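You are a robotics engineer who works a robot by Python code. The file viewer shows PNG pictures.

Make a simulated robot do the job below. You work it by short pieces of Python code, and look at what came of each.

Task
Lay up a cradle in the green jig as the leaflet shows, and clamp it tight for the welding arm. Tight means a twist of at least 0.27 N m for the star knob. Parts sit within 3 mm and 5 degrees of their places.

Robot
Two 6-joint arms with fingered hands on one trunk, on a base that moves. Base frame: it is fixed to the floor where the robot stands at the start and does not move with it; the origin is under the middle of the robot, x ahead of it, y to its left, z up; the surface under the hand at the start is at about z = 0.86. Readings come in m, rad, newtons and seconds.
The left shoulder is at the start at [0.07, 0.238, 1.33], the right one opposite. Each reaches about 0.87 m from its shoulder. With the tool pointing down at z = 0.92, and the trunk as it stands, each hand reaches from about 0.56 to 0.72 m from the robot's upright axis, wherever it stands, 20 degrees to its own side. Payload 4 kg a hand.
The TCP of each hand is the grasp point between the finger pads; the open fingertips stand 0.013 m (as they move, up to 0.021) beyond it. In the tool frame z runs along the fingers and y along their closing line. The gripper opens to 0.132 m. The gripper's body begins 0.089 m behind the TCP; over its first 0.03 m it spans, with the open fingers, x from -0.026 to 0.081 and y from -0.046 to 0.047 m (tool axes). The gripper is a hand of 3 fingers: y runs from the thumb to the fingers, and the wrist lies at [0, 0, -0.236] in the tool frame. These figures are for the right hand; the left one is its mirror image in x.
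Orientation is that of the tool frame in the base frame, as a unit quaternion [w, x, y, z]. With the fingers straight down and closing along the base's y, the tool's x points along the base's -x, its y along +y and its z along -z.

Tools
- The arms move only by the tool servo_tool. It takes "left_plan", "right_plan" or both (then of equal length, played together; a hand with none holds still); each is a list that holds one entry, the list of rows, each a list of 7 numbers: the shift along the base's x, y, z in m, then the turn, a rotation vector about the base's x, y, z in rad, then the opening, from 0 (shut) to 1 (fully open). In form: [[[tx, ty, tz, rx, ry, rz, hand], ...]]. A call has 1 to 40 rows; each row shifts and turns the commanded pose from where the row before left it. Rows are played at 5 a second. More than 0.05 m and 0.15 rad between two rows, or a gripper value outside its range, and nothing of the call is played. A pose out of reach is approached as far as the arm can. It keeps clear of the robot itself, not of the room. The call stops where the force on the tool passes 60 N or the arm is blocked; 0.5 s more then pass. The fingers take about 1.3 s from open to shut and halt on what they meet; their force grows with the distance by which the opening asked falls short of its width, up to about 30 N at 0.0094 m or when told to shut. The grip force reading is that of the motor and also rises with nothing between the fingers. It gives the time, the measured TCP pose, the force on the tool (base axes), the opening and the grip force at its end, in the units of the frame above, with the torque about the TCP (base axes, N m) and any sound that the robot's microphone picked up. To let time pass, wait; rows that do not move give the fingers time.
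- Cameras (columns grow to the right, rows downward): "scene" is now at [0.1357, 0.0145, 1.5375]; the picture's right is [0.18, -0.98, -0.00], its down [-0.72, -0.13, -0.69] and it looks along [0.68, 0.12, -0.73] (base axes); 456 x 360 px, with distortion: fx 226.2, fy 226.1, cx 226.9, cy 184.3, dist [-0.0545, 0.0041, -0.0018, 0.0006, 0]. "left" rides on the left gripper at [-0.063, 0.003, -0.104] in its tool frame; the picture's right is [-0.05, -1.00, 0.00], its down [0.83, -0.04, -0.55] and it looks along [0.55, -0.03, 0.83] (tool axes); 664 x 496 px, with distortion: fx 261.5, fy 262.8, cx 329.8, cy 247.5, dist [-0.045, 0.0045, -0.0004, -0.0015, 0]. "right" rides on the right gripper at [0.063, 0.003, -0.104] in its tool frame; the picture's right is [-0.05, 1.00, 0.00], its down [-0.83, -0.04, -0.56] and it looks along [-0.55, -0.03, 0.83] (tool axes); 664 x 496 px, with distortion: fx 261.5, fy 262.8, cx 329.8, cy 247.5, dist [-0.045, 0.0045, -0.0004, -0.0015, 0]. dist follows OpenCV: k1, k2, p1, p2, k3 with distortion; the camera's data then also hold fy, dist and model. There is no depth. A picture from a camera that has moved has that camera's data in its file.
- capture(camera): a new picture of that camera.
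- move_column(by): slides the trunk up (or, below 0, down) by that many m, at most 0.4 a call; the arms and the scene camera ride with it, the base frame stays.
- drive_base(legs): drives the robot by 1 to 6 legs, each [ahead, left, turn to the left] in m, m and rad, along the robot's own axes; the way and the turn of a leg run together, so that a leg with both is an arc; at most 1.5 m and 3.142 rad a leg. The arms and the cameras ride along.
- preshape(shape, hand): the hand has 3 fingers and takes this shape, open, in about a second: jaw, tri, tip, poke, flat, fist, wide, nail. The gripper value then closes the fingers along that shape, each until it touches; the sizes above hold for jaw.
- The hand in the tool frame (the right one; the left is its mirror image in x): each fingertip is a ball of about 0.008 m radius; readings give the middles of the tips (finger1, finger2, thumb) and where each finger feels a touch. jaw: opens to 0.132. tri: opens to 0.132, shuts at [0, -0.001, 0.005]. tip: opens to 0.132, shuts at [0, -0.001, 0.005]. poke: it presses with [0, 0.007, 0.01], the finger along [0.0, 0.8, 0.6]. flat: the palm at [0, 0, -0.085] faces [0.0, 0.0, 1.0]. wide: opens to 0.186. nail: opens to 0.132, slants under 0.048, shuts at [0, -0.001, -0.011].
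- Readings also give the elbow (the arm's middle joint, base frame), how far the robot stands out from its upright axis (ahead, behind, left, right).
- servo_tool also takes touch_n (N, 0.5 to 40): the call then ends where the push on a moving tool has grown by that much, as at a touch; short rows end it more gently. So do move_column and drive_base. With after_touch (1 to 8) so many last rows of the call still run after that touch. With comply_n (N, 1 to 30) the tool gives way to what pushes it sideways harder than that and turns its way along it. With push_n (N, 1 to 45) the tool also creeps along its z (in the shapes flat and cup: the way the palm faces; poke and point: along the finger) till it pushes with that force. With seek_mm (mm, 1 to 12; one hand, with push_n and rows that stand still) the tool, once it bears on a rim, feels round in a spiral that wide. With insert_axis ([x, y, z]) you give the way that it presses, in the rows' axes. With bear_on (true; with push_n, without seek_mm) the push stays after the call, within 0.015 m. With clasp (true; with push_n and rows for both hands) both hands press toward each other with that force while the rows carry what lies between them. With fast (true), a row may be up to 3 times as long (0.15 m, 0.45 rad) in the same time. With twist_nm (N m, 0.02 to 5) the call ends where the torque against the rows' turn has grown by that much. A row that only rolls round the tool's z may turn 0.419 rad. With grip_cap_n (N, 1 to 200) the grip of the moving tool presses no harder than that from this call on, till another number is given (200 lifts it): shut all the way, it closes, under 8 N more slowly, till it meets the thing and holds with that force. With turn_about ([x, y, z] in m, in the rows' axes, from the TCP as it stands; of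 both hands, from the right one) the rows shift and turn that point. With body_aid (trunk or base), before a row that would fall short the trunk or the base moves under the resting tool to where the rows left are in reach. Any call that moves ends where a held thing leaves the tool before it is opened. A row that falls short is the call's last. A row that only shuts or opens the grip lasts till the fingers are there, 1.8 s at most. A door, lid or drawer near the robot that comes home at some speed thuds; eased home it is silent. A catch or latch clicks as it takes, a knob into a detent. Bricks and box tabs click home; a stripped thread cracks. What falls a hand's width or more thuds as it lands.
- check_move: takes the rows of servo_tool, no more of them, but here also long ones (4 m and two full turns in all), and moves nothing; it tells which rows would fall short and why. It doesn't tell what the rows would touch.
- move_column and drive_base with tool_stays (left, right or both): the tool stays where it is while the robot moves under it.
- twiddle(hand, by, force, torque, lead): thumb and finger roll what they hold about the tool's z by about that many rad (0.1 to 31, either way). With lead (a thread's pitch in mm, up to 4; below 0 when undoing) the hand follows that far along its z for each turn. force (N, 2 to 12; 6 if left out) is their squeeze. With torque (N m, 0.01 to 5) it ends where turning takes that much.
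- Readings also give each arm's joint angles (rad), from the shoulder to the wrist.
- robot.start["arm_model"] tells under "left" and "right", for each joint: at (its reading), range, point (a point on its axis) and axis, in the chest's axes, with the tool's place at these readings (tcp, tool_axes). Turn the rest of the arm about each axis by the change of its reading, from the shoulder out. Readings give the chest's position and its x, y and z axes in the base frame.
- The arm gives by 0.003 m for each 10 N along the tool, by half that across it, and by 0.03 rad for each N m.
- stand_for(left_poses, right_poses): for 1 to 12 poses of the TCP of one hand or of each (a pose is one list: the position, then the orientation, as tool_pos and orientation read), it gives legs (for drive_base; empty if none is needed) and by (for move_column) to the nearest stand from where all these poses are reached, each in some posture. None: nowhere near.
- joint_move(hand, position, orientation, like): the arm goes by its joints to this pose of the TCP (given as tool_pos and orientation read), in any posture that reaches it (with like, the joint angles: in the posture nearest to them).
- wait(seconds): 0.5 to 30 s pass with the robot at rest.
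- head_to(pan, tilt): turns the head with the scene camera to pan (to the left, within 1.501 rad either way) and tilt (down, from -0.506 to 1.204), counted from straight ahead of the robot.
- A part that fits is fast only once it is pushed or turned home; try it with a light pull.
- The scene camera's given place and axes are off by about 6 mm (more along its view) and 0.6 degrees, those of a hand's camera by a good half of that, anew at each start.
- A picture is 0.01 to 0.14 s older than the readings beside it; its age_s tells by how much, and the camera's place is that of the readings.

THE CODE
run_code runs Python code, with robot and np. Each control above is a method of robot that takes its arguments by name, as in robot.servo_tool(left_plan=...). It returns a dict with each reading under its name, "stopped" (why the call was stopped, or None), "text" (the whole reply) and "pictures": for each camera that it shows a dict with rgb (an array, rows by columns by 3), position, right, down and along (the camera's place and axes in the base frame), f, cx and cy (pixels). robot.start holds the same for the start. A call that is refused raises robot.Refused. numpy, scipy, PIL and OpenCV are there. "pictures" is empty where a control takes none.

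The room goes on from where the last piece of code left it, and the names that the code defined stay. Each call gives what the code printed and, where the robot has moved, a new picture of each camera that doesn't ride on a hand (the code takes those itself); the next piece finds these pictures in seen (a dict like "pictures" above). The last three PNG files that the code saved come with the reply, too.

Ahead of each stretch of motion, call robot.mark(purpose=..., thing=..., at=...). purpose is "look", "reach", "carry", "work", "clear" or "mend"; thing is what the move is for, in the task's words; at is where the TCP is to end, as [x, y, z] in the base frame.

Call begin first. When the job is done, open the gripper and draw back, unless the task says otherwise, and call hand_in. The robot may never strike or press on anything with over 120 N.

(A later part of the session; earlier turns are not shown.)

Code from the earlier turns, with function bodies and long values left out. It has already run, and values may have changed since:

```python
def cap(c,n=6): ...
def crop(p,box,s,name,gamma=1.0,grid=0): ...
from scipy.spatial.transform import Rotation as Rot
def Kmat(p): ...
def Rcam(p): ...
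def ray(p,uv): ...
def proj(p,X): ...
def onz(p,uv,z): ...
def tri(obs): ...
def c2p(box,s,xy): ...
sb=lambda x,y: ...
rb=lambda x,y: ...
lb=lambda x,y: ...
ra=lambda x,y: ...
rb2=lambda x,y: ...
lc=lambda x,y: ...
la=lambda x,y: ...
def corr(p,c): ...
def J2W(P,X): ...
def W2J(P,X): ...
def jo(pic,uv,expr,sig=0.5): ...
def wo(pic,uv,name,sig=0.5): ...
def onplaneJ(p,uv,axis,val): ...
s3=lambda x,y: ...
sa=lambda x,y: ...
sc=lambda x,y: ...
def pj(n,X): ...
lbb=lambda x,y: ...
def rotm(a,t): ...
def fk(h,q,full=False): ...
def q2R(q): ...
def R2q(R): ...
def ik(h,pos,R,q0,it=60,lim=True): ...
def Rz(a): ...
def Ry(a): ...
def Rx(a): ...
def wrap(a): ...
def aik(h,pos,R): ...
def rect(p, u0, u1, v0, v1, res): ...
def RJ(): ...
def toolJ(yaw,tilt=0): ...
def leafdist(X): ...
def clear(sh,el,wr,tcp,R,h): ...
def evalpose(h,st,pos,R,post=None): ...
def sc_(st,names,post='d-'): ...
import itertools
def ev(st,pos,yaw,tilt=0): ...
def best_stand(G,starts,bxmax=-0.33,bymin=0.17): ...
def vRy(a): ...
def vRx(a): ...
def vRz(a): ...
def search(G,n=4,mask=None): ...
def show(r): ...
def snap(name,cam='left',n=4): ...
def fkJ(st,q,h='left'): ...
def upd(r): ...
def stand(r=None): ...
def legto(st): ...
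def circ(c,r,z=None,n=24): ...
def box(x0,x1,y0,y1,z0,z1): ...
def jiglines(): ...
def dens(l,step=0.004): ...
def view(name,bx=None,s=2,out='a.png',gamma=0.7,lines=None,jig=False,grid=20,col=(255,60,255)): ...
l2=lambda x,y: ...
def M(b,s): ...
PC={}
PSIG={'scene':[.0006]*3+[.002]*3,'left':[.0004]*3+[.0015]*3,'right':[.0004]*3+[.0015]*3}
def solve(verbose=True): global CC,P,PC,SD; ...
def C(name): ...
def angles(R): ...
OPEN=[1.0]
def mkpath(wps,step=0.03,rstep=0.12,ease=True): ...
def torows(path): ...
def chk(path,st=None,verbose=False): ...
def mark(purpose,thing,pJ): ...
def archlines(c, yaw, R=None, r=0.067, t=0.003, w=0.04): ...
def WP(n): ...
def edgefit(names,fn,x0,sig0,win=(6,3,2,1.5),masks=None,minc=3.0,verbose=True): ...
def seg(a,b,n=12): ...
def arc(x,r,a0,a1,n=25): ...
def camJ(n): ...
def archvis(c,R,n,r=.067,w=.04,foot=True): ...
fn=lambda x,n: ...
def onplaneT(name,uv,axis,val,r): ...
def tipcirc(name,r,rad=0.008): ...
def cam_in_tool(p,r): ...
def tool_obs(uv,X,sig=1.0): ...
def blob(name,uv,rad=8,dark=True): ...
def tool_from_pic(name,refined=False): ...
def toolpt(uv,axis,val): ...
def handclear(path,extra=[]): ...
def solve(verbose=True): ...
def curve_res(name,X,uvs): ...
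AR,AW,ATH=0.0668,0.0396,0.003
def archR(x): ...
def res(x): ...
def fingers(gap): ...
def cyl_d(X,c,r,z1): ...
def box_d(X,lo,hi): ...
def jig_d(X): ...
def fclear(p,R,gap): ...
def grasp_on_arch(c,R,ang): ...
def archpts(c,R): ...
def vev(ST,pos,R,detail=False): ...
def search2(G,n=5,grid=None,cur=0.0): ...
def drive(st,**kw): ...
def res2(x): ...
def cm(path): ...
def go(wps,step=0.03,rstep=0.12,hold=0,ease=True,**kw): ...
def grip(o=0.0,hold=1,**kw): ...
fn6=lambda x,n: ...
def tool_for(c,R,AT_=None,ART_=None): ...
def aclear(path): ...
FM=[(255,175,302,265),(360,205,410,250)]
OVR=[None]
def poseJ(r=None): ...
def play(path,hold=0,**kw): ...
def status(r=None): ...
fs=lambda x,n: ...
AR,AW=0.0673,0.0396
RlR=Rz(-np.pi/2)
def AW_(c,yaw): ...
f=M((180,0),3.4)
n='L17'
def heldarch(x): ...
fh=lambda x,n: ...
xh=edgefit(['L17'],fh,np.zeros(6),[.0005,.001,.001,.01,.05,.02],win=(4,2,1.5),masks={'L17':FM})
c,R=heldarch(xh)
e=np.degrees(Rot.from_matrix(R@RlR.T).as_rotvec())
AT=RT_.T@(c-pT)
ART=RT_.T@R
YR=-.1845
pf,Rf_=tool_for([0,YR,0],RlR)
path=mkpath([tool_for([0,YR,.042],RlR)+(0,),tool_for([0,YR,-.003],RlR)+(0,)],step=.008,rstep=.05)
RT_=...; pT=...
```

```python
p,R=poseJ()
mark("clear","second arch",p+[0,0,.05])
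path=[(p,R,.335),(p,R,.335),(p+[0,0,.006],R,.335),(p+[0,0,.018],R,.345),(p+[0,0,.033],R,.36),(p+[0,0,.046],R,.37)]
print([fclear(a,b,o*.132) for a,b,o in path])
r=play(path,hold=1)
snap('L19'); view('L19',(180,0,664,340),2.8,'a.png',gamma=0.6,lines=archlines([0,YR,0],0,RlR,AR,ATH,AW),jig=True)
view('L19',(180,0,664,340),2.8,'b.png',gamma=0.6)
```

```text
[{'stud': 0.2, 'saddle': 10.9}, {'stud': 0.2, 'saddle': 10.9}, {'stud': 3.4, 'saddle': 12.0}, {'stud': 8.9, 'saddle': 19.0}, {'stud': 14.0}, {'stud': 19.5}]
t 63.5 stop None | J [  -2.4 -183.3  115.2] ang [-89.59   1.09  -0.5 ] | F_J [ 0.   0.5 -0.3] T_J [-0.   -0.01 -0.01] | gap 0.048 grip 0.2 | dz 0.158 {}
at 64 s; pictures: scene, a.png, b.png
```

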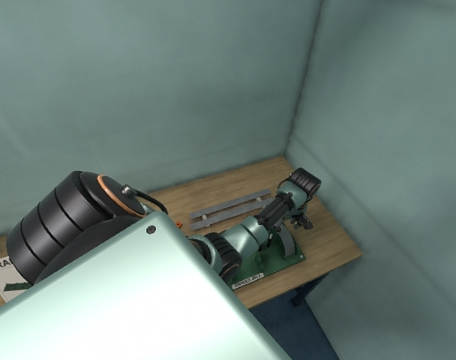

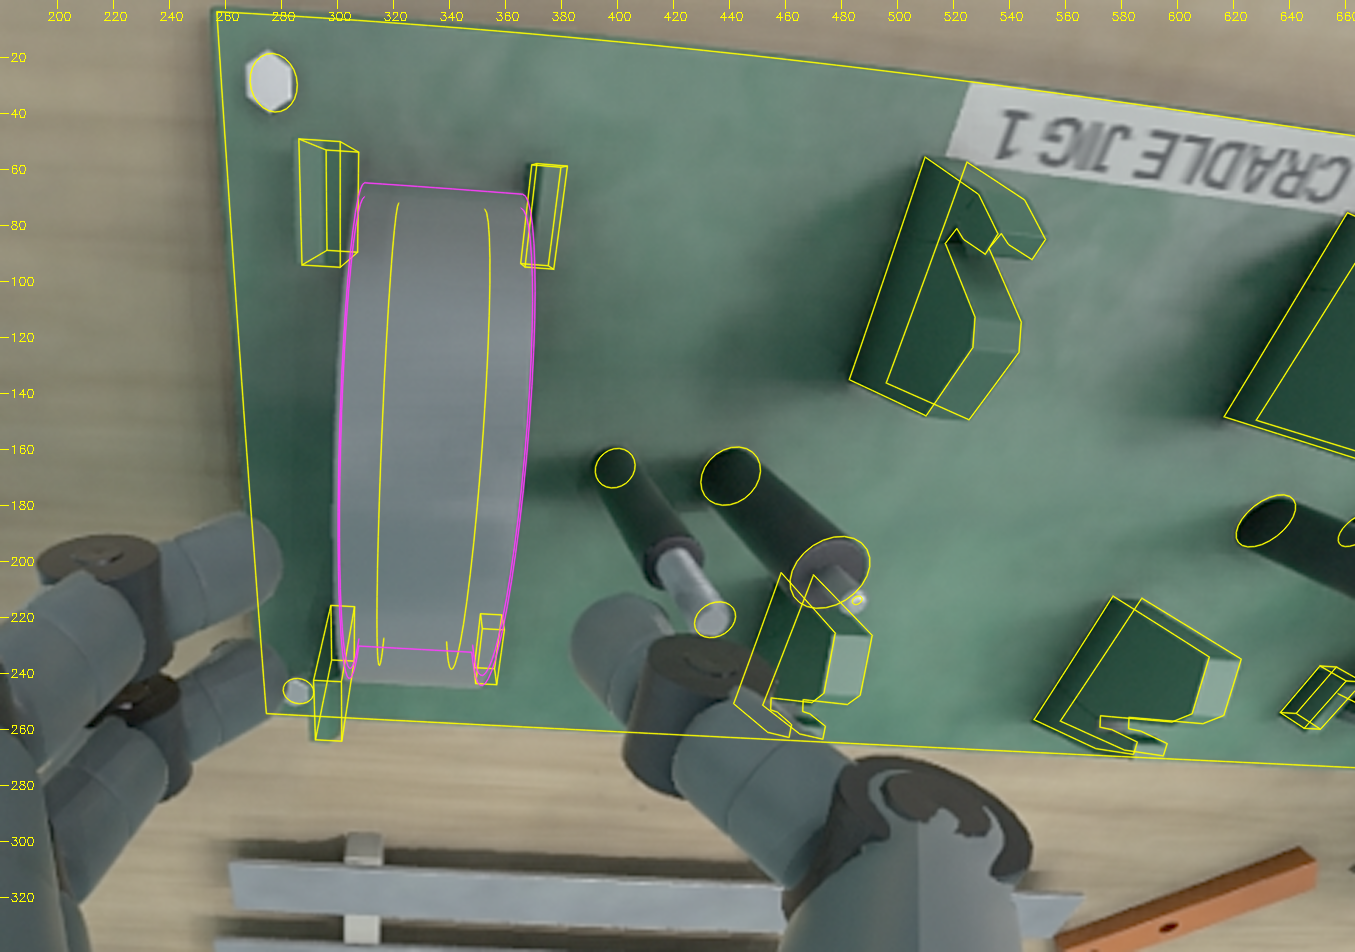

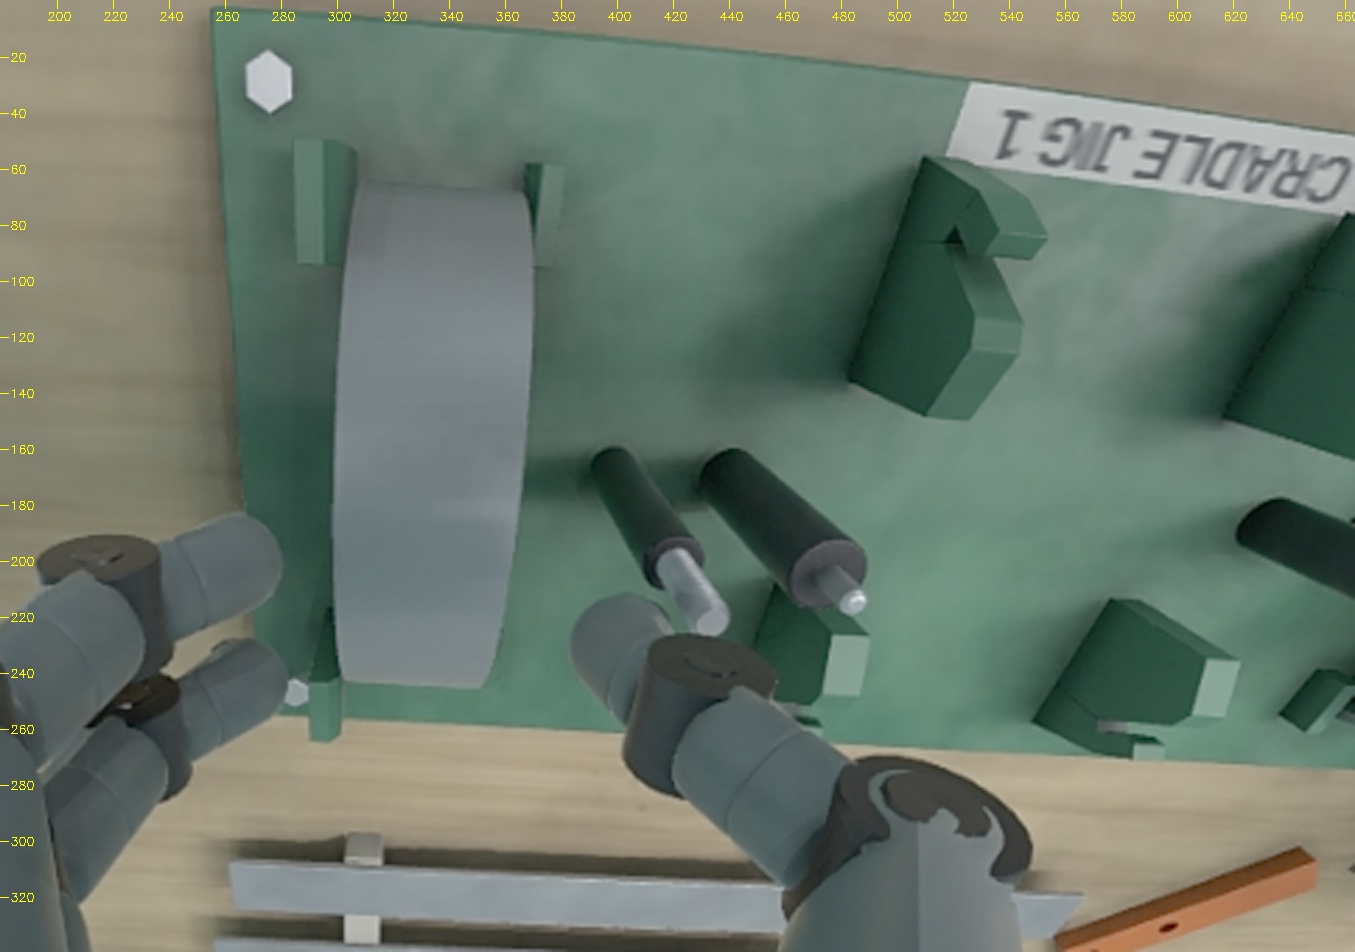

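```python
f=M((180,0),2.8); n='L19'
jo(n,f(268,81),'-bx,-by,bz',.4);jo(n,f(211,8),'-px,-py,0');jo(n,f(853,601),'0,-ny,nz',.5);jo(n,f(828,574),'0,-ny,hz',.5);jo(n,f(296,692),'bx,-by,bz',.6)
jo(n,f(847,380),'-qx0,-qy-qt,0');jo(n,f(923,157),'-qx1,-qy-qt,0');jo(n,f(925,415),'-qx0,-qy-qt,qz0');jo(n,f(969,420),'-qx0,-qy+qt,qz0');jo(n,f(1221,418),'-qx0,qy-qt,0');jo(n,f(1112,598),'qx0,qy-qt,0');jo(n,f(1032,720),'qx1,qy-qt,0');jo(n,f(1207,657),'qx0,qy-qt,qz0');jo(n,f(1241,661),'qx0,qy+qt,qz0');jo(n,f(1192,715),'qx2,qy-qt,qz2');jo(n,f(832,633),'qx0,-qy-qt,qz0');jo(n,f(823,695),'qx2,-qy-qt,qz2');jo(n,f(294,139),'-x1,-o1,oh',.7)
wo(n,f(228,861),'s1r');wo(n,f(234,909),'s1rf');wo(n,f(1083,896),'s1l');wo(n,f(1169,927),'h1');wo(n,f(214,938),'s2r')
wo('R0',rb(190,1116),'s2r',.7); wo('S0',sb(1085,277),'s2r',.7)
solve(False)
for k in ['s1r','s1rf','s1l','s1lf','s2r','s2l','s2lf']: print(k,WP(k)*1000)
f=M((490,60),10)
print('L14 far-left post')
for q in [(412,138),(373,285),(340,357),(480,292),(527,256),(572,146),(598,415),(632,497)]: print(q,onplaneJ(C('L14'),f(*q),1,P['qy']+P['qt'])*1000)
view('L19',(500,50,560,130),12,'a.png',gamma=0.5,grid=10)
view('L19',(555,235,615,275),14,'b.png',gamma=0.5,grid=10)
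view('L7b',(595,112,655,175),14,'c.png',gamma=0.5,grid=10)
xs=edgefit(['L19'],lambda x,n:archvis(x[:3],Rot.from_rotvec(x[3:6]).as_matrix()@RlR,n,x[6],x[7],foot=True),[0,-.1848,.0,0,0,0,AR,AW],[.003]*3+[.03,.03,.03,.0005,.0005],win=(4,2,1.5))
```

```text
s1r [ 171.2672 -256.478     7.5198]
s1rf [ 200.6488 -256.3942    8.4606]
s1l [173.0599 128.411    6.2577]
s1lf [202.1424 128.4729   6.5266]
s2r [ 225.2591 -268.3297    6.3432]
s2l [226.6526 116.7472   5.6709]
s2lf [256.2059 116.7673   6.334 ]
L14 far-left post
(412, 138) [76.6875 65.6323 26.556 ]
(373, 285) [69.0143 65.6323 24.0654]
(340, 357) [65.7546 65.6323 21.5755]
(480, 292) [64.1541 65.6323 33.081 ]
(527, 256) [64.5116 65.6323 36.5373]
(572, 146) [69.2766 65.6323 39.3145]
(598, 415) [52.7203 65.6323 42.6398]
(632, 497) [47.0435 65.6323 45.459 ]
fit [-0.0002 -0.1846  0.0011 -0.0017  0.     -0.0039  0.0675  0.0394] ± [0.0004 0.0002 0.0014 0.0038 0.03   0.002  0.0004 0.0003] n [63] med res px 0.19
at 64 s; pictures: a.png, b.png, c.png
```

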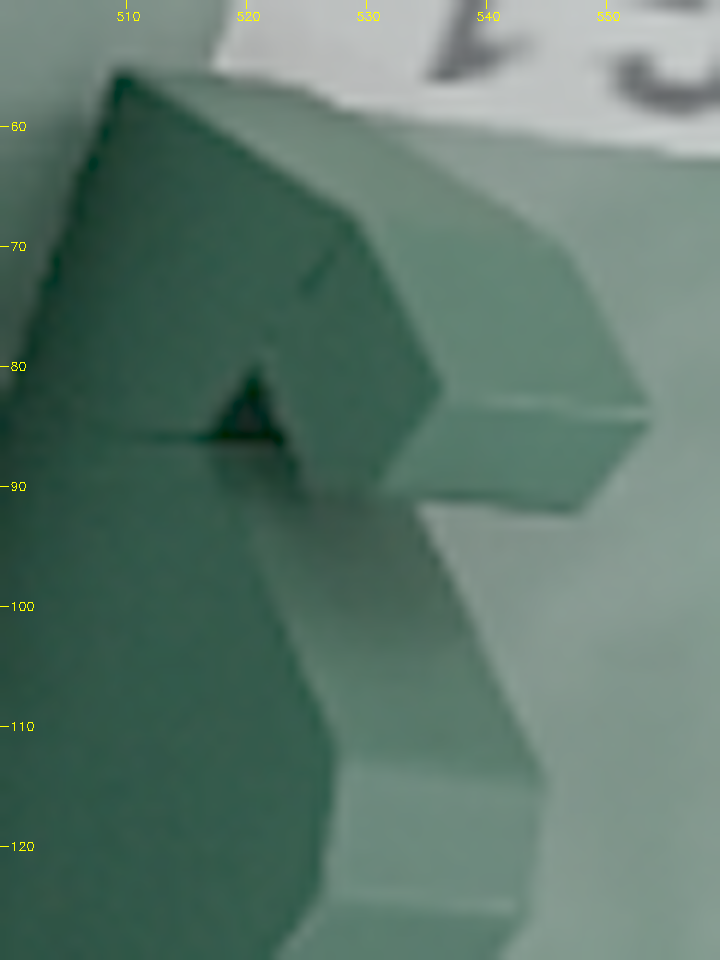

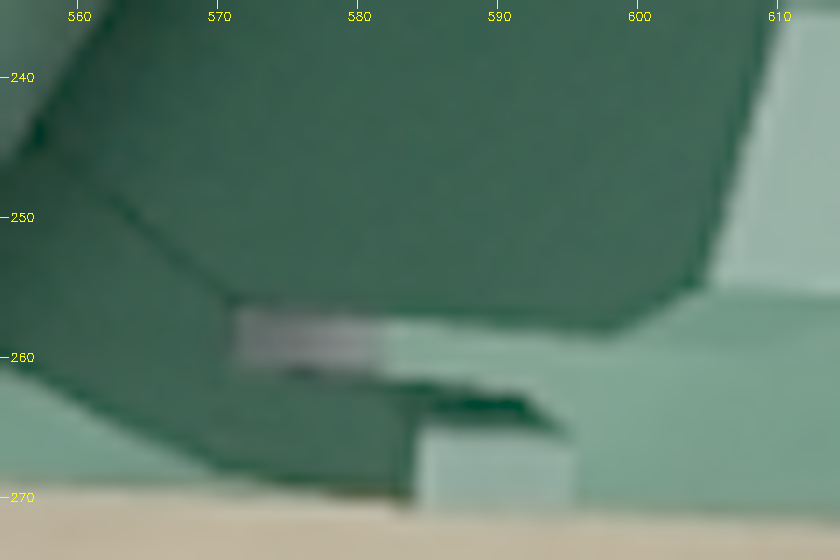

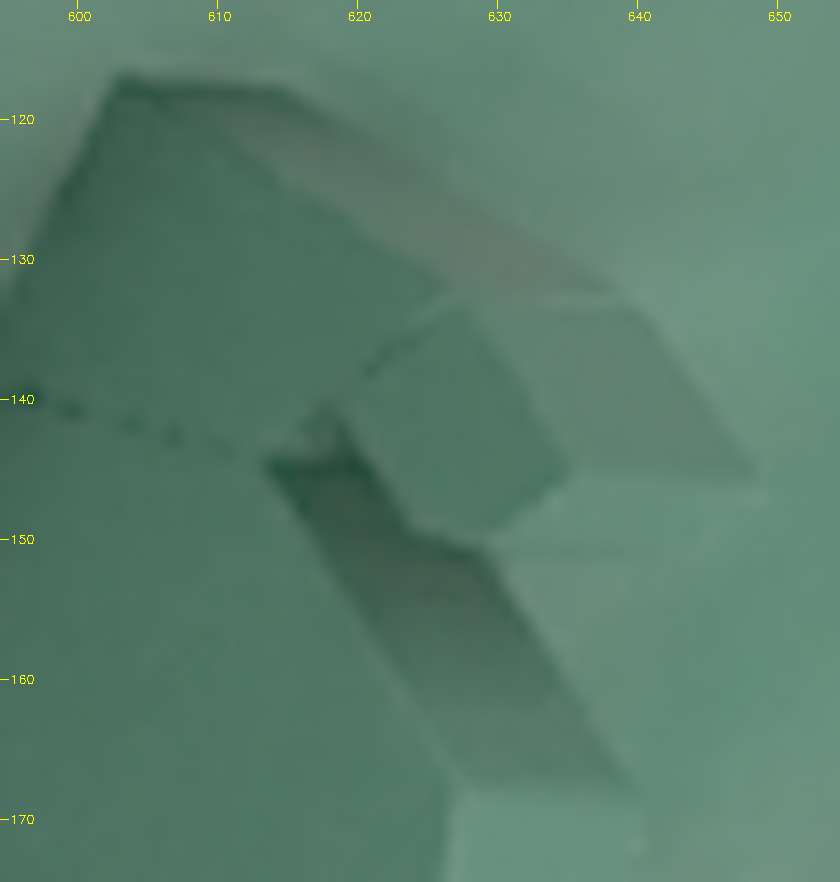

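```python
pr={}
f=M((500,50),12); pr['nr']=[onplaneJ(C('L19'),f(*q),1,-P['qy']-P['qt']) for q in [(205,440),(259,355),(308,492),(382,492),(443,392),(357,218),(337,755),(322,898)]]
f=M((555,235),14); pr['fl']=[onplaneJ(C('L19'),f(*q),1,P['qy']-P['qt']) for q in [(235,305),(232,368),(385,385),(417,425),(415,505),(235,475),(615,338),(708,285)]]
f=M((595,112),14); pr['fr']=[onplaneJ(C('L7b'),f(*q),1,-P['qy']+P['qt']) for q in [(262,462),(330,402),(410,528),(482,545),(572,468),(455,292),(458,782),(442,880)]]
for k,v in pr.items(): print(k,np.round(np.abs(np.array(v))[:,[0,2]]*1000,1).tolist())
m=np.mean([np.abs(np.array(v))[:,[0,2]] for v in pr.values()],0)
d=m[6]-m[0]; d/=np.linalg.norm(d); nrm=np.array([d[1],-d[0]]); print('slope',np.degrees(np.arctan2(d[1],-d[0])))
print(np.round(np.stack([(m-m[0])@d,(m-m[0])@nrm],1)*1000,1)); print('dist of ramp from origin',m[0]@nrm,'s of tangent',-m[0]@d, m[0])
```

```text
nr [[65.6, 21.3], [69.8, 23.3], [63.9, 31.9], [64.3, 37.8], [68.8, 39.5], [76.1, 27.3], [52.7, 42.5], [46.3, 45.9]]
fl [[66.5, 21.0], [70.0, 23.6], [64.1, 33.1], [64.8, 36.4], [69.0, 39.6], [75.7, 28.3], [52.5, 43.2], [46.5, 45.8]]
fr [[65.2, 21.3], [69.1, 23.3], [64.0, 31.8], [64.2, 36.2], [68.9, 38.5], [75.9, 26.9], [52.6, 42.3], [47.7, 44.6]]
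slope 58.48590862217693
[[ 0.   0. ]
 [-0.1  4.4]
 [10.4  4.3]
 [14.   7. ]
 [13.7 12.1]
 [ 0.1 12. ]
 [25.2 -0. ]
 [30.5 -3.5]]
dist of ramp from origin 0.06713874452759708 s of tangent 0.016297081922709396 [0.0658 0.0212]
at 64 s; pictures: none, as the robot has not moved
```

```python
SL=np.radians(58.5); S0_=np.array([.0658,.0212]); SD_=np.array([-np.cos(SL),np.sin(SL)]); SN_=np.array([np.sin(SL),np.cos(SL)])
def slotpt(side,s,n,y=0): v=S0_+s*SD_+n*SN_; return np.array([side*v[0],y,v[1]])
def slotTCP(side,se,n): return slotpt(side,se+.015,n+.0015+.004)
GRID=np.array(list(itertools.product(np.arange(-.62,-.27,.02),np.arange(.06,.46,.02),np.radians(np.arange(-112,-19,4)),[0,.04,.08,.12,.16])))
def Gslot(side,yaw): 
    t=-side*58.5; return [(slotTCP(side,0,0),toolJ(yaw,t)),(slotTCP(side,.02,.012),toolJ(yaw,t)),(slotTCP(side,0,.04),toolJ(yaw,t))]
def Gpick(k,yaw): 
    c=np.array([[.1868,-.064,.010],[.2407,-.0758,.010]][k]); return [(c,toolJ(yaw)),(c+[-.01,0,.05],toolJ(yaw))]
def Gover(yaw): return [([.1,-.02,.125],toolJ(yaw,15)),([0,0,.13],toolJ(yaw,35)),([-.06,0,.10],toolJ(yaw,52))]
print(stand())
for yaw in (0,-180):
    print('yaw',yaw,'near'); search2(Gpick(0,yaw)+Gover(yaw)+Gslot(-1,yaw),3); 
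    print('yaw',yaw,'far'); search2(Gpick(1,yaw)+Gslot(1,yaw),3)
    print('yaw',yaw,'both'); search2(Gpick(0,yaw)+Gpick(1,yaw)+Gover(yaw)+Gslot(-1,yaw)+Gslot(1,yaw),3)
    print('here',np.round([vev(stand(),*g_)[0] for g_ in Gpick(0,yaw)+Gpick(1,yaw)+Gover(yaw)+Gslot(-1,yaw)+Gslot(1,yaw)],2))
```

```text
[-0.4     0.2443 -1.23    0.1582]
yaw 0 near
[-0.36  0.44 -1.88  0.16] -108 [0.17 0.3  0.03 0.13 0.15 0.11 0.11 0.03]
[-0.42  0.42 -1.75  0.12] -100 [0.07 0.34 0.05 0.09 0.15 0.1  0.1  0.01]
[-0.58  0.06 -1.05  0.08] -60 [0.1  0.35 0.09 0.23 0.26 0.16 0.16 0.01]

yaw 0 far
[-0.3   0.1  -1.33  0.16] -76 [0.42 0.38 0.36 0.37 0.36]
[-0.28  0.06 -1.26  0.16] -72 [0.4  0.42 0.36 0.37 0.36]
[-0.3   0.14 -1.4   0.16] -80 [0.42 0.37 0.35 0.37 0.38]

yaw 0 both
[-0.28  0.42 -1.95  0.16] -112 [ 0.36  0.17  0.34  0.18  0.02  0.05 -0.02 -0.01 -0.02 -0.09  0.03  0.22 -0.1 ]
[-0.3   0.44 -1.88  0.12] -108 [ 0.35  0.18  0.32  0.2   0.04 -0.03 -0.03 -0.03 -0.04 -0.11  0.12  0.26  0.03]
[-0.34  0.44 -1.82  0.08] -104 [ 0.23  0.17  0.27  0.21 -0.14 -0.11 -0.01 -0.02 -0.03 -0.12  0.12  0.2  -0.05]

here [ 0.36  0.45  0.    0.33  0.29 -0.21 -0.48 -0.34 -0.39 -0.46 -0.34 -0.24 -0.4 ]
yaw -180 near
[-0.36  0.44 -1.88  0.16] -108 [0.17 0.3  0.03 0.13 0.15 0.11 0.11 0.03]
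[-0.42  0.42 -1.75  0.12] -100 [0.07 0.34 0.05 0.09 0.15 0.1  0.1  0.01]
[-0.58  0.06 -1.05  0.08] -60 [0.1  0.35 0.09 0.23 0.26 0.16 0.16 0.01]

yaw -180 far
[-0.3   0.1  -1.33  0.16] -76 [0.42 0.38 0.36 0.37 0.36]
[-0.28  0.06 -1.26  0.16] -72 [0.4  0.42 0.36 0.37 0.36]
[-0.3   0.14 -1.4   0.16] -80 [0.42 0.37 0.35 0.37 0.38]

yaw -180 both
[-0.28  0.42 -1.95  0.16] -112 [ 0.36  0.17  0.34  0.18  0.02  0.05 -0.02 -0.01 -0.02 -0.09  0.03  0.22 -0.1 ]
[-0.3   0.44 -1.88  0.12] -108 [ 0.35  0.18  0.32  0.2   0.04 -0.03 -0.03 -0.03 -0.04 -0.11  0.12  0.26  0.03]
[-0.34  0.44 -1.82  0.08] -104 [ 0.23  0.17  0.27  0.21 -0.14 -0.11 -0.01 -0.02 -0.03 -0.12  0.12  0.2  -0.05]

here [ 0.36  0.45  0.    0.33  0.29 -0.21 -0.48 -0.34 -0.39 -0.46 -0.34 -0.24 -0.4 ]
at 64 s; pictures: none, as the robot has not moved
```

```python
print(vev(stand(),*Gpick(1,0)[0],True)); print(vev(stand(),*Gpick(0,0)[0],True))
GRID=np.array(list(itertools.product(np.arange(-.70,-.29,.02),np.arange(.06,.46,.02),np.radians(np.arange(-112,-19,4)),[0,.04,.08,.12,.16])))
for cur in (0.2,0.5,1.0):
    print('near only',cur); search2(Gover(0)[1:]+Gslot(-1,0),3,cur=cur)
for cur in (0.2,0.5,1.0):
    print('far + pick',cur); search2(Gpick(1,0)+Gslot(1,0),3,cur=cur)
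print('near + pick 0'); search2(Gpick(0,0)+Gover(0)+Gslot(-1,0)[:2]+[(slotTCP(-1,0,.02),toolJ(0,58.5))],5)
```

```text
(array([0.0023]), array([[ 0.6625,  0.4296,  0.    ,  0.4033,  0.3698, -1.1397,  0.7947]]), array([0.1897]))
(array([0.3628]), array([[ 0.359 ,  0.4078,  0.    ,  0.9182,  0.3927, -1.3256,  0.9792]]), array([0.1313]))
near only 0.2
[-0.7   0.44 -1.54  0.08] -88 [0.47 0.52 0.51 0.54 0.48]
[-0.7   0.36 -1.47  0.12] -84 [0.45 0.59 0.48 0.51 0.44]
[-0.66  0.44 -1.61  0.12] -92 [0.44 0.52 0.48 0.51 0.44]

near only 0.5
[-0.7   0.32 -1.47  0.16] -84 [0.42 0.63 0.48 0.5  0.43]
[-0.7   0.28 -1.4   0.16] -80 [0.44 0.6  0.45 0.48 0.4 ]
[-0.68  0.36 -1.54  0.16] -88 [0.42 0.62 0.47 0.5  0.43]

near only 1.0
[-0.7   0.18 -1.26  0.16] -72 [0.4  0.59 0.43 0.46 0.38]
[-0.7   0.22 -1.33  0.16] -76 [0.39 0.61 0.45 0.48 0.4 ]
[-0.7   0.28 -1.4   0.16] -80 [0.44 0.6  0.45 0.48 0.4 ]

far + pick 0.2
[-0.3   0.1  -1.33  0.16] -76 [0.42 0.38 0.36 0.37 0.36]
[-0.3   0.14 -1.4   0.16] -80 [0.42 0.37 0.35 0.37 0.38]
[-0.3   0.18 -1.47  0.16] -84 [0.43 0.35 0.34 0.36 0.4 ]

far + pick 0.5
[-0.3   0.1  -1.33  0.16] -76 [0.42 0.38 0.36 0.37 0.36]
[-0.3   0.14 -1.4   0.16] -80 [0.42 0.37 0.35 0.37 0.38]
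[-0.32  0.2  -1.47  0.16] -84 [0.41 0.39 0.35 0.35 0.33]

far + pick 1.0
[-0.32  0.2  -1.47  0.16] -84 [0.41 0.39 0.35 0.35 0.33]
[-0.32  0.14 -1.4   0.16] -80 [0.44 0.34 0.38 0.38 0.34]
[-0.3   0.14 -1.4   0.16] -80 [0.42 0.37 0.35 0.37 0.38]

near + pick 0
[-0.58  0.06 -1.05  0.08] -60 [0.1  0.35 0.09 0.23 0.26 0.16 0.16 0.09]
[-0.6   0.1  -1.05  0.  ] -60 [0.12 0.32 0.18 0.11 0.12 0.15 0.15 0.05]
[-0.42  0.42 -1.75  0.12] -100 [0.07 0.34 0.05 0.09 0.15 0.1  0.1  0.06]
[-0.56  0.08 -1.12  0.12] -64 [0.08 0.36 0.1  0.29 0.18 0.1  0.1  0.04]
[-0.6   0.14 -1.12  0.  ] -64 [0.04 0.28 0.16 0.19 0.16 0.15 0.15 0.05]
at 64 s; pictures: none, as the robot has not moved
```

```python
for st in [(-.58,.24,-76,.16),(-.60,.24,-76,.16),(-.62,.24,-76,.16),(-.62,.24,-72,.16),(-.64,.24,-76,.16),(-.62,.28,-82,.16)]:
    s_=np.array(st,float); s_[2]=np.radians(s_[2]); print(st,np.round([vev(s_,*g_)[0] for g_ in Gover(0)[1:]+Gslot(-1,0)],2))
wps=[([.04,-.175,.122],toolJ(-78),.35),([.13,-.115,.095],toolJ(-28),.30),([.1865,-.068,.042],toolJ(-.3),.275)]
path=mkpath(wps,step=.035,rstep=.14); chk(path); print([fclear(p_,R_,o*.132) for p_,R_,o in path[:8]])
if cm(path):
    mark("reach","near strip",[.1868,-.064,.010])
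    r=play(path,hold=2)
    snap('L20')
    def striplines(c,R,Ls=.385,w=.0297,t=.003): return [np.array(c)+l@R.T for l in box(-w/2,w/2,-Ls/2,Ls/2,-t,0)]
    view('L20',lines=striplines([.1868,-.064,.0068],Rz(np.radians(-.24)))+striplines([.2407,-.0758,.0065],Rz(np.radians(-.2))),jig=True)
    view('L20',(150,0,520,380),3.2,'b.png')
```

```text
(-0.58, 0.24, -76, 0.16) [0.48 0.23 0.16 0.16 0.07]
(-0.6, 0.24, -76, 0.16) [0.51 0.3  0.21 0.21 0.12]
(-0.62, 0.24, -76, 0.16) [0.55 0.36 0.25 0.27 0.18]
(-0.62, 0.24, -72, 0.16) [0.53 0.27 0.19 0.2  0.11]
(-0.64, 0.24, -76, 0.16) [0.55 0.42 0.3  0.32 0.23]
(-0.62, 0.28, -82, 0.16) [0.49 0.44 0.32 0.33 0.24]
rows 14 min margin 0.135 at 0 min clearance 0.122 max dq 0.12
[{'stud': 18.6}, {}, {}, {}, {}, {}, {}, {}]
t 66.9 stop None | J [186.7 -68.3  40.6] ang [-0.59 -0.18 -0.14] | F_J [ 0.3 -0.1 -0.2] T_J [-0.01 -0.02  0.02] | gap 0.0361 grip 0.1 | dz 0.159 {}
at 67 s; pictures: scene, a.png, b.png
```

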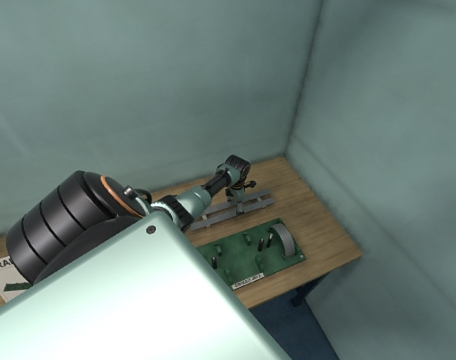

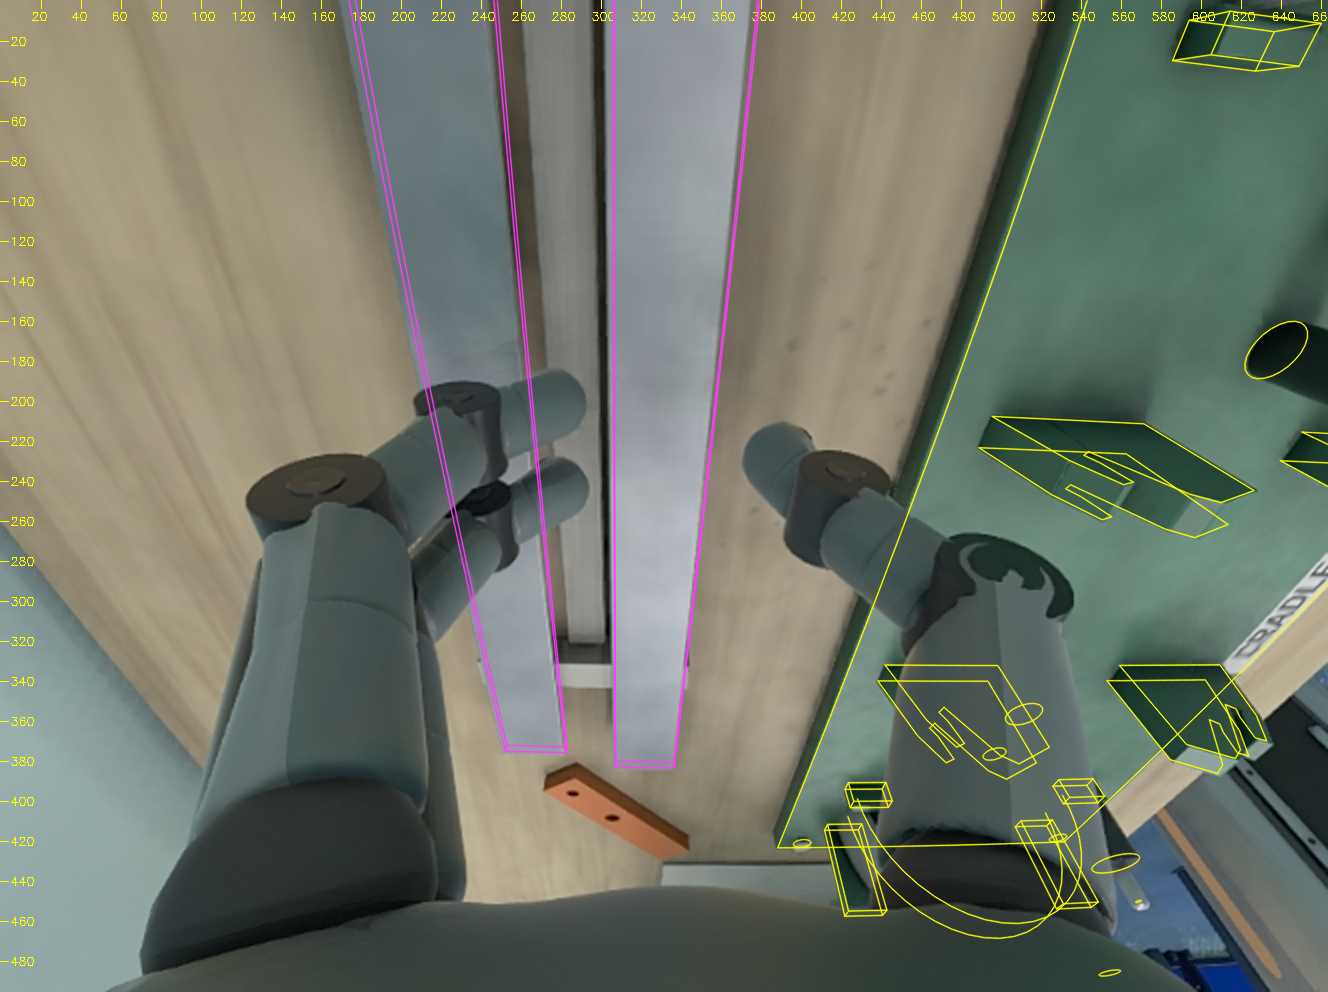

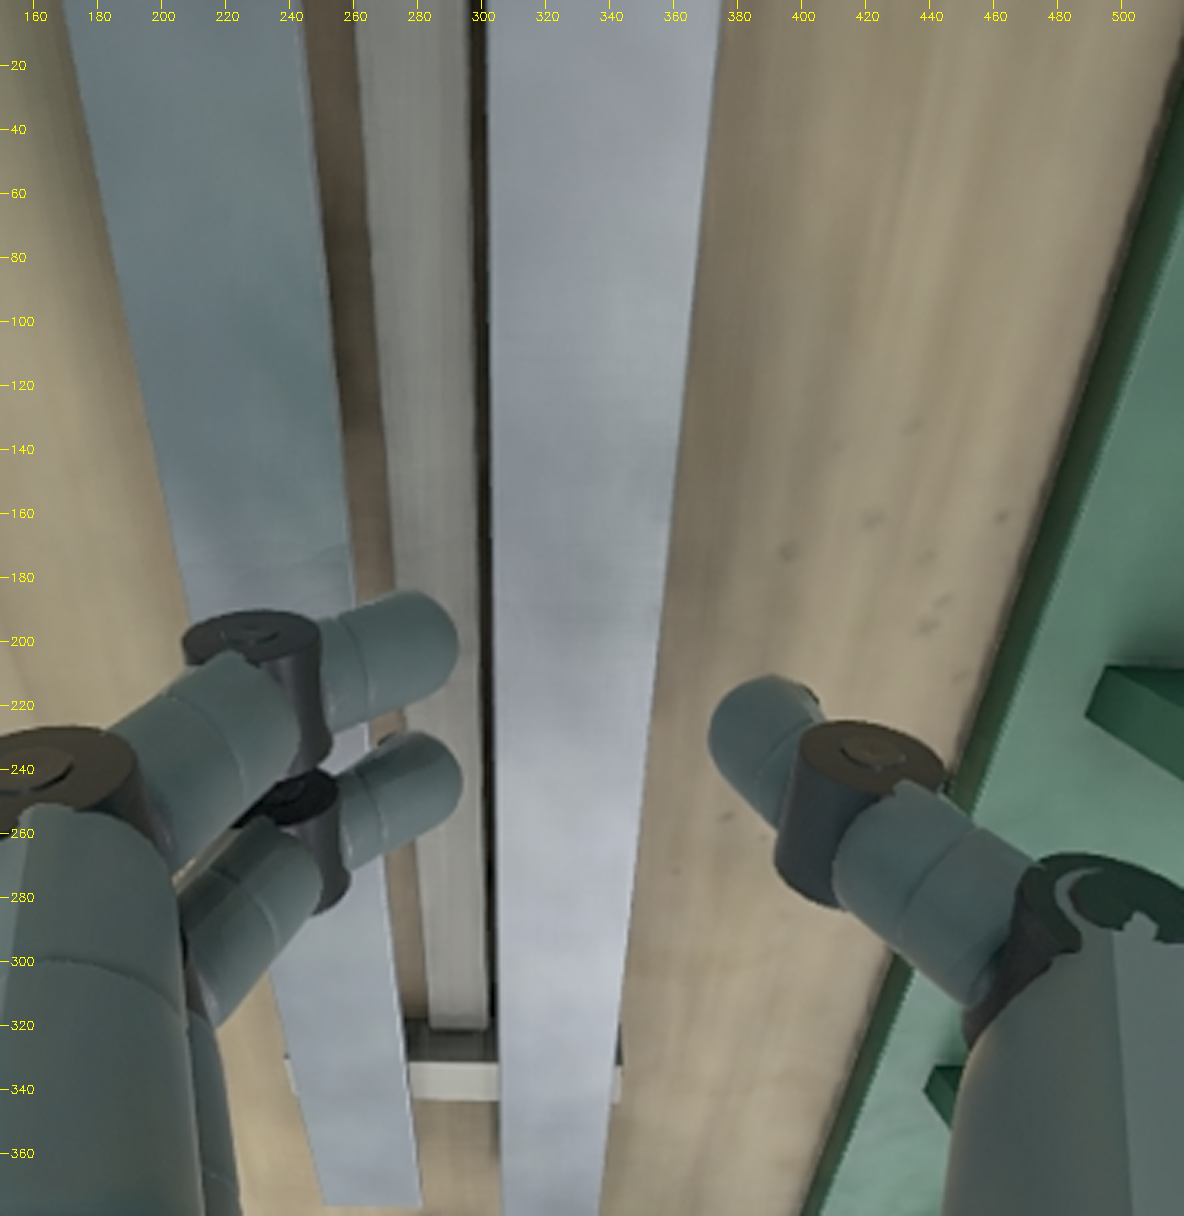

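```python
view('L20',(230,340,410,440),7,'a.png',grid=10)
view('L20',(470,0,664,300),4.2,'b.png',grid=10,gamma=0.55)
```

```text
at 67 s; pictures: a.png, b.png
```

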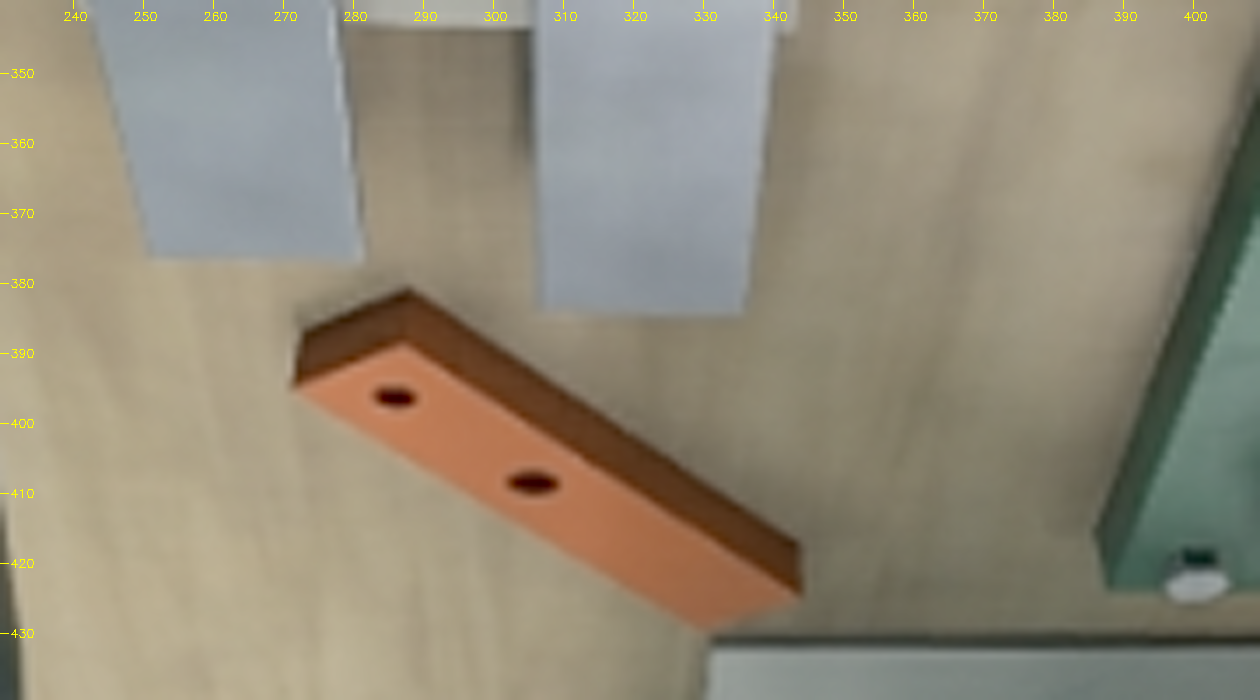

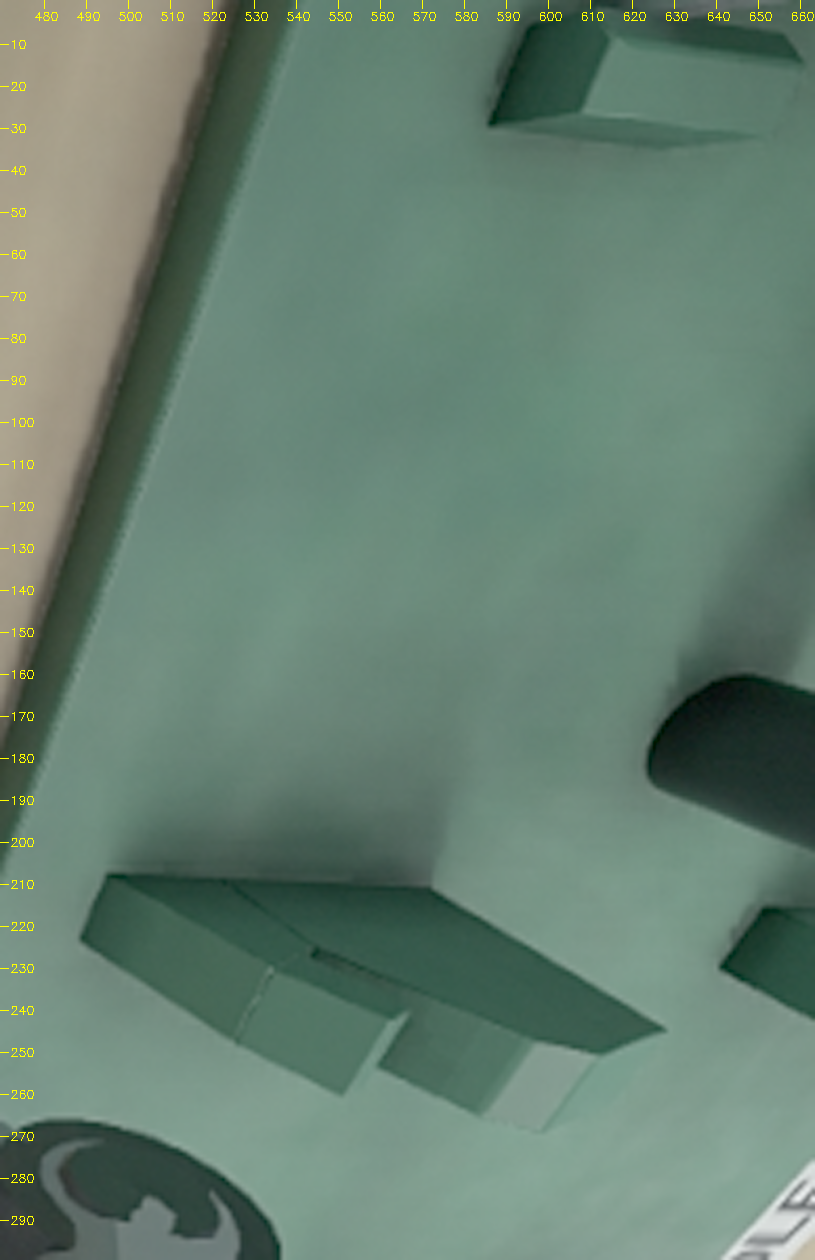

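```python
n='L20'; f=M((230,340),7)
wo(n,f(743,314),'s1l');wo(n,f(541,312),'s1lf');wo(n,f(363,261),'s2l');wo(n,f(149,257),'s2lf');wo(n,f(395,397),'h2',.3);wo(n,f(533,483),'h1',.3);jo(n,f(1197,585),'bx,by,bz+0.001',.7);jo(n,f(1110,591),'px,py,0')
f=M((470,0),4.2)
jo(n,f(108,873),'qx1,-qy-qt,0');jo(n,f(79,939),'qx1,-qy+qt,0');jo(n,f(431,887),'qx0,-qy-qt,0');jo(n,f(668,1029),'qx0,-qy-qt,qz0');jo(n,f(600,1054),'qx2,-qy-qt,qz2');jo(n,f(545,1133),'qx2,-qy+qt,qz2',.7);jo(n,f(764,907),'-qx0,-qy-qt,0');jo(n,f(719,968),'-qx0,-qy+qt,0');jo(n,f(488,126),'x1,-i0,0');jo(n,f(581,114),'x1,-i0,ih',.7)
solve(False); print(PC['L20']*1000)
for k in ['s1r','s1rf','s1l','s1lf','s2r','s2l','s2lf']: print(k,WP(k)*1000)
SW,SLEN,STH=.0298,.385,.003
def stripvis(c,R,y0=-.07,y1=.19,end=1):
    L=[seg([s*SW/2,y0,0],[s*SW/2,y1,0],40) for s in (-1,1)]
    if end: L.append(seg([-SW*.4,end*SLEN/2,0],[SW*.4,end*SLEN/2,0],8))
    return [c+l@R.T for l in L]
fs1=lambda x,n:stripvis(x[:3],Rz(x[3])@Rx(x[4]))
xs1=edgefit(['L20'],fs1,[.187,-.064,.0068,-.004,0],[.003,.0006,.002,.02,.002],win=(4,2,1.5))
pT,RT_=tool_from_pic('L20',True); print(pT,angles(RT_))
OVR[0]=(pT,RT_); ys=np.degrees(xs1[3]); pgs=np.array([xs1[0],xs1[1],xs1[2]-.0015+.0040])
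path=mkpath([(pgs+[0,0,.014],toolJ(ys),.268),(pgs,toolJ(ys),.268)],step=.01)
path=[(a,b,OPEN[0]) for a,b,c_ in path]
if cm(path):
    r=play(path,hold=1,touch_n=5)
    snap('L21'); view('L21',(150,0,520,440),2.8,'a.png',lines=fs1(xs1,'L21')+tipcirc('L21',r))
```

```text
[0.2514 0.0374 1.0134 1.4794 0.5685 0.1332]
s1r [ 171.3203 -256.4726    7.5127]
s1rf [ 200.7059 -256.3858    8.4498]
s1l [173.0776 128.4849   6.5049]
s1lf [202.1697 128.5435   6.8588]
s2r [ 225.3258 -268.3243    6.3498]
s2l [226.821  116.6858   6.4191]
s2lf [256.3207 116.7191   6.8061]
fit [ 0.1878 -0.06    0.0049  0.0008 -0.0003] ± [0.     0.0011 0.0004 0.0006 0.0019] n [88] med res px 0.18
[ 0.1875 -0.0684  0.0408] [-0.65 -0.4  -0.11]
t 69.0 stop None | J [185.6 -60.4   6.9] ang [0.24 0.   0.  ] | F_J [ 0.2 -0.5 -0.4] T_J [-0.02 -0.03 -0.01] | gap 0.0361 grip 0.0 | dz 0.159 {}
at 69 s; pictures: scene, a.png
```

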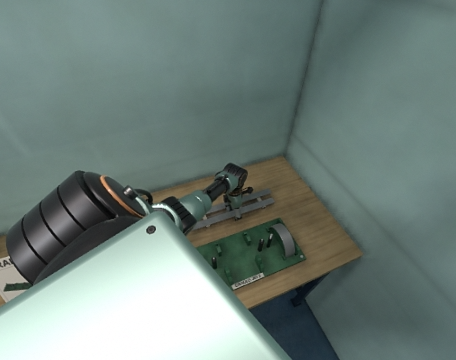

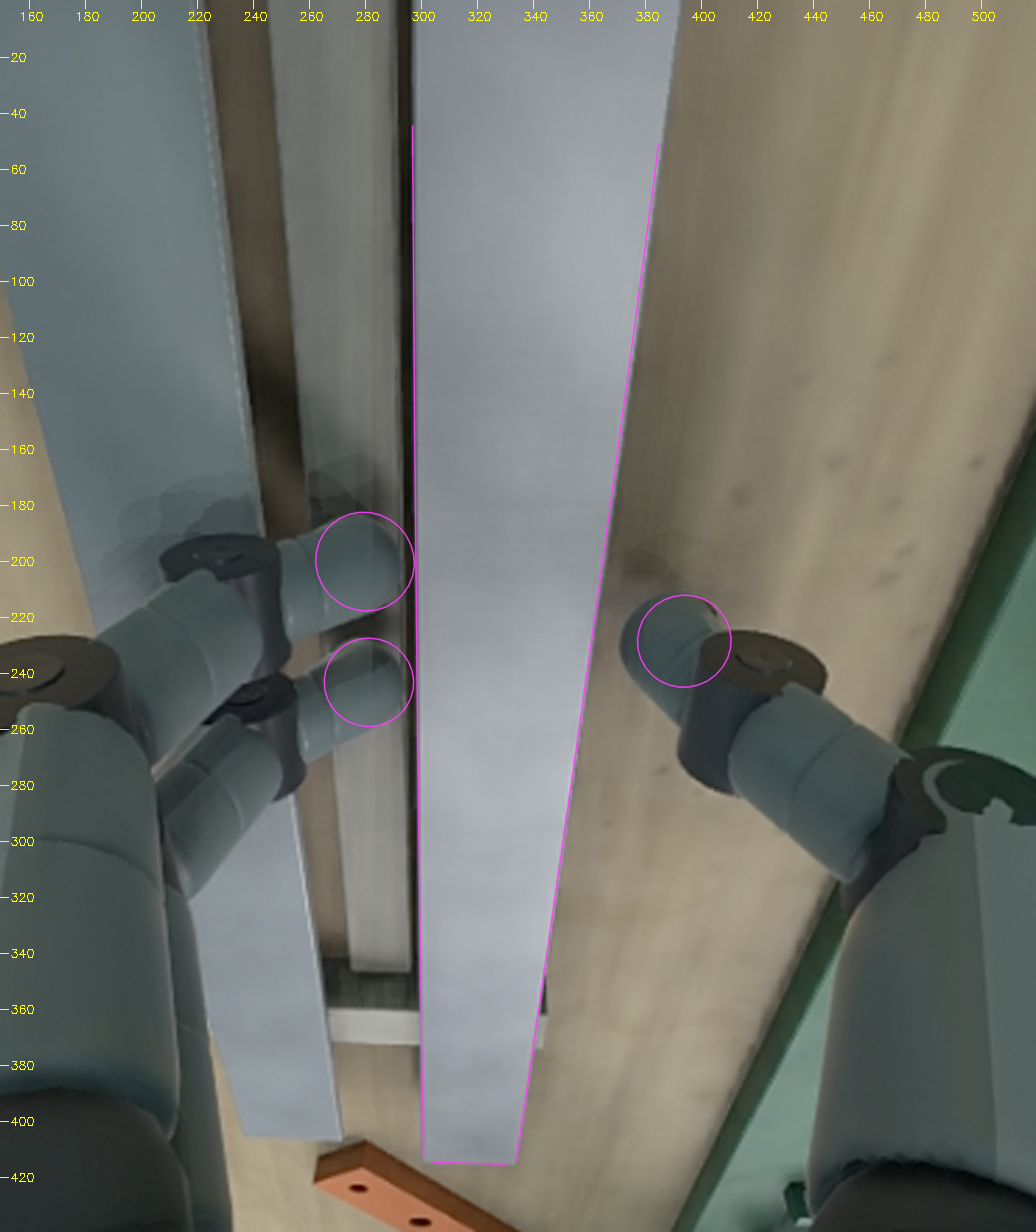

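```python
view('L21',(220,390,410,460),7,'a.png',grid=10)
view('L21',(470,0,664,330),3.8,'b.png',grid=10,gamma=0.55)
fs2=lambda x,n:[x[:3]+l@(Rz(x[3])).T for l in [seg([s*x[4]/2,-.07,0],[s*x[4]/2,.19,0],40) for s in (-1,1)]+[seg([-.012,SLEN/2,0],[.012,SLEN/2,0],8)]]
edgefit(['L20','L21'],fs2,[.187,-.064,.0068,0,.0295],[.003,.004,.003,.02,.002],win=(4,2,1.5))
```

```text
fit [ 0.1878 -0.0633  0.0064 -0.0001  0.0295] ± [0.     0.0018 0.0008 0.0004 0.0002] n [87, 88] med res px 0.22
at 69 s; pictures: a.png, b.png
```

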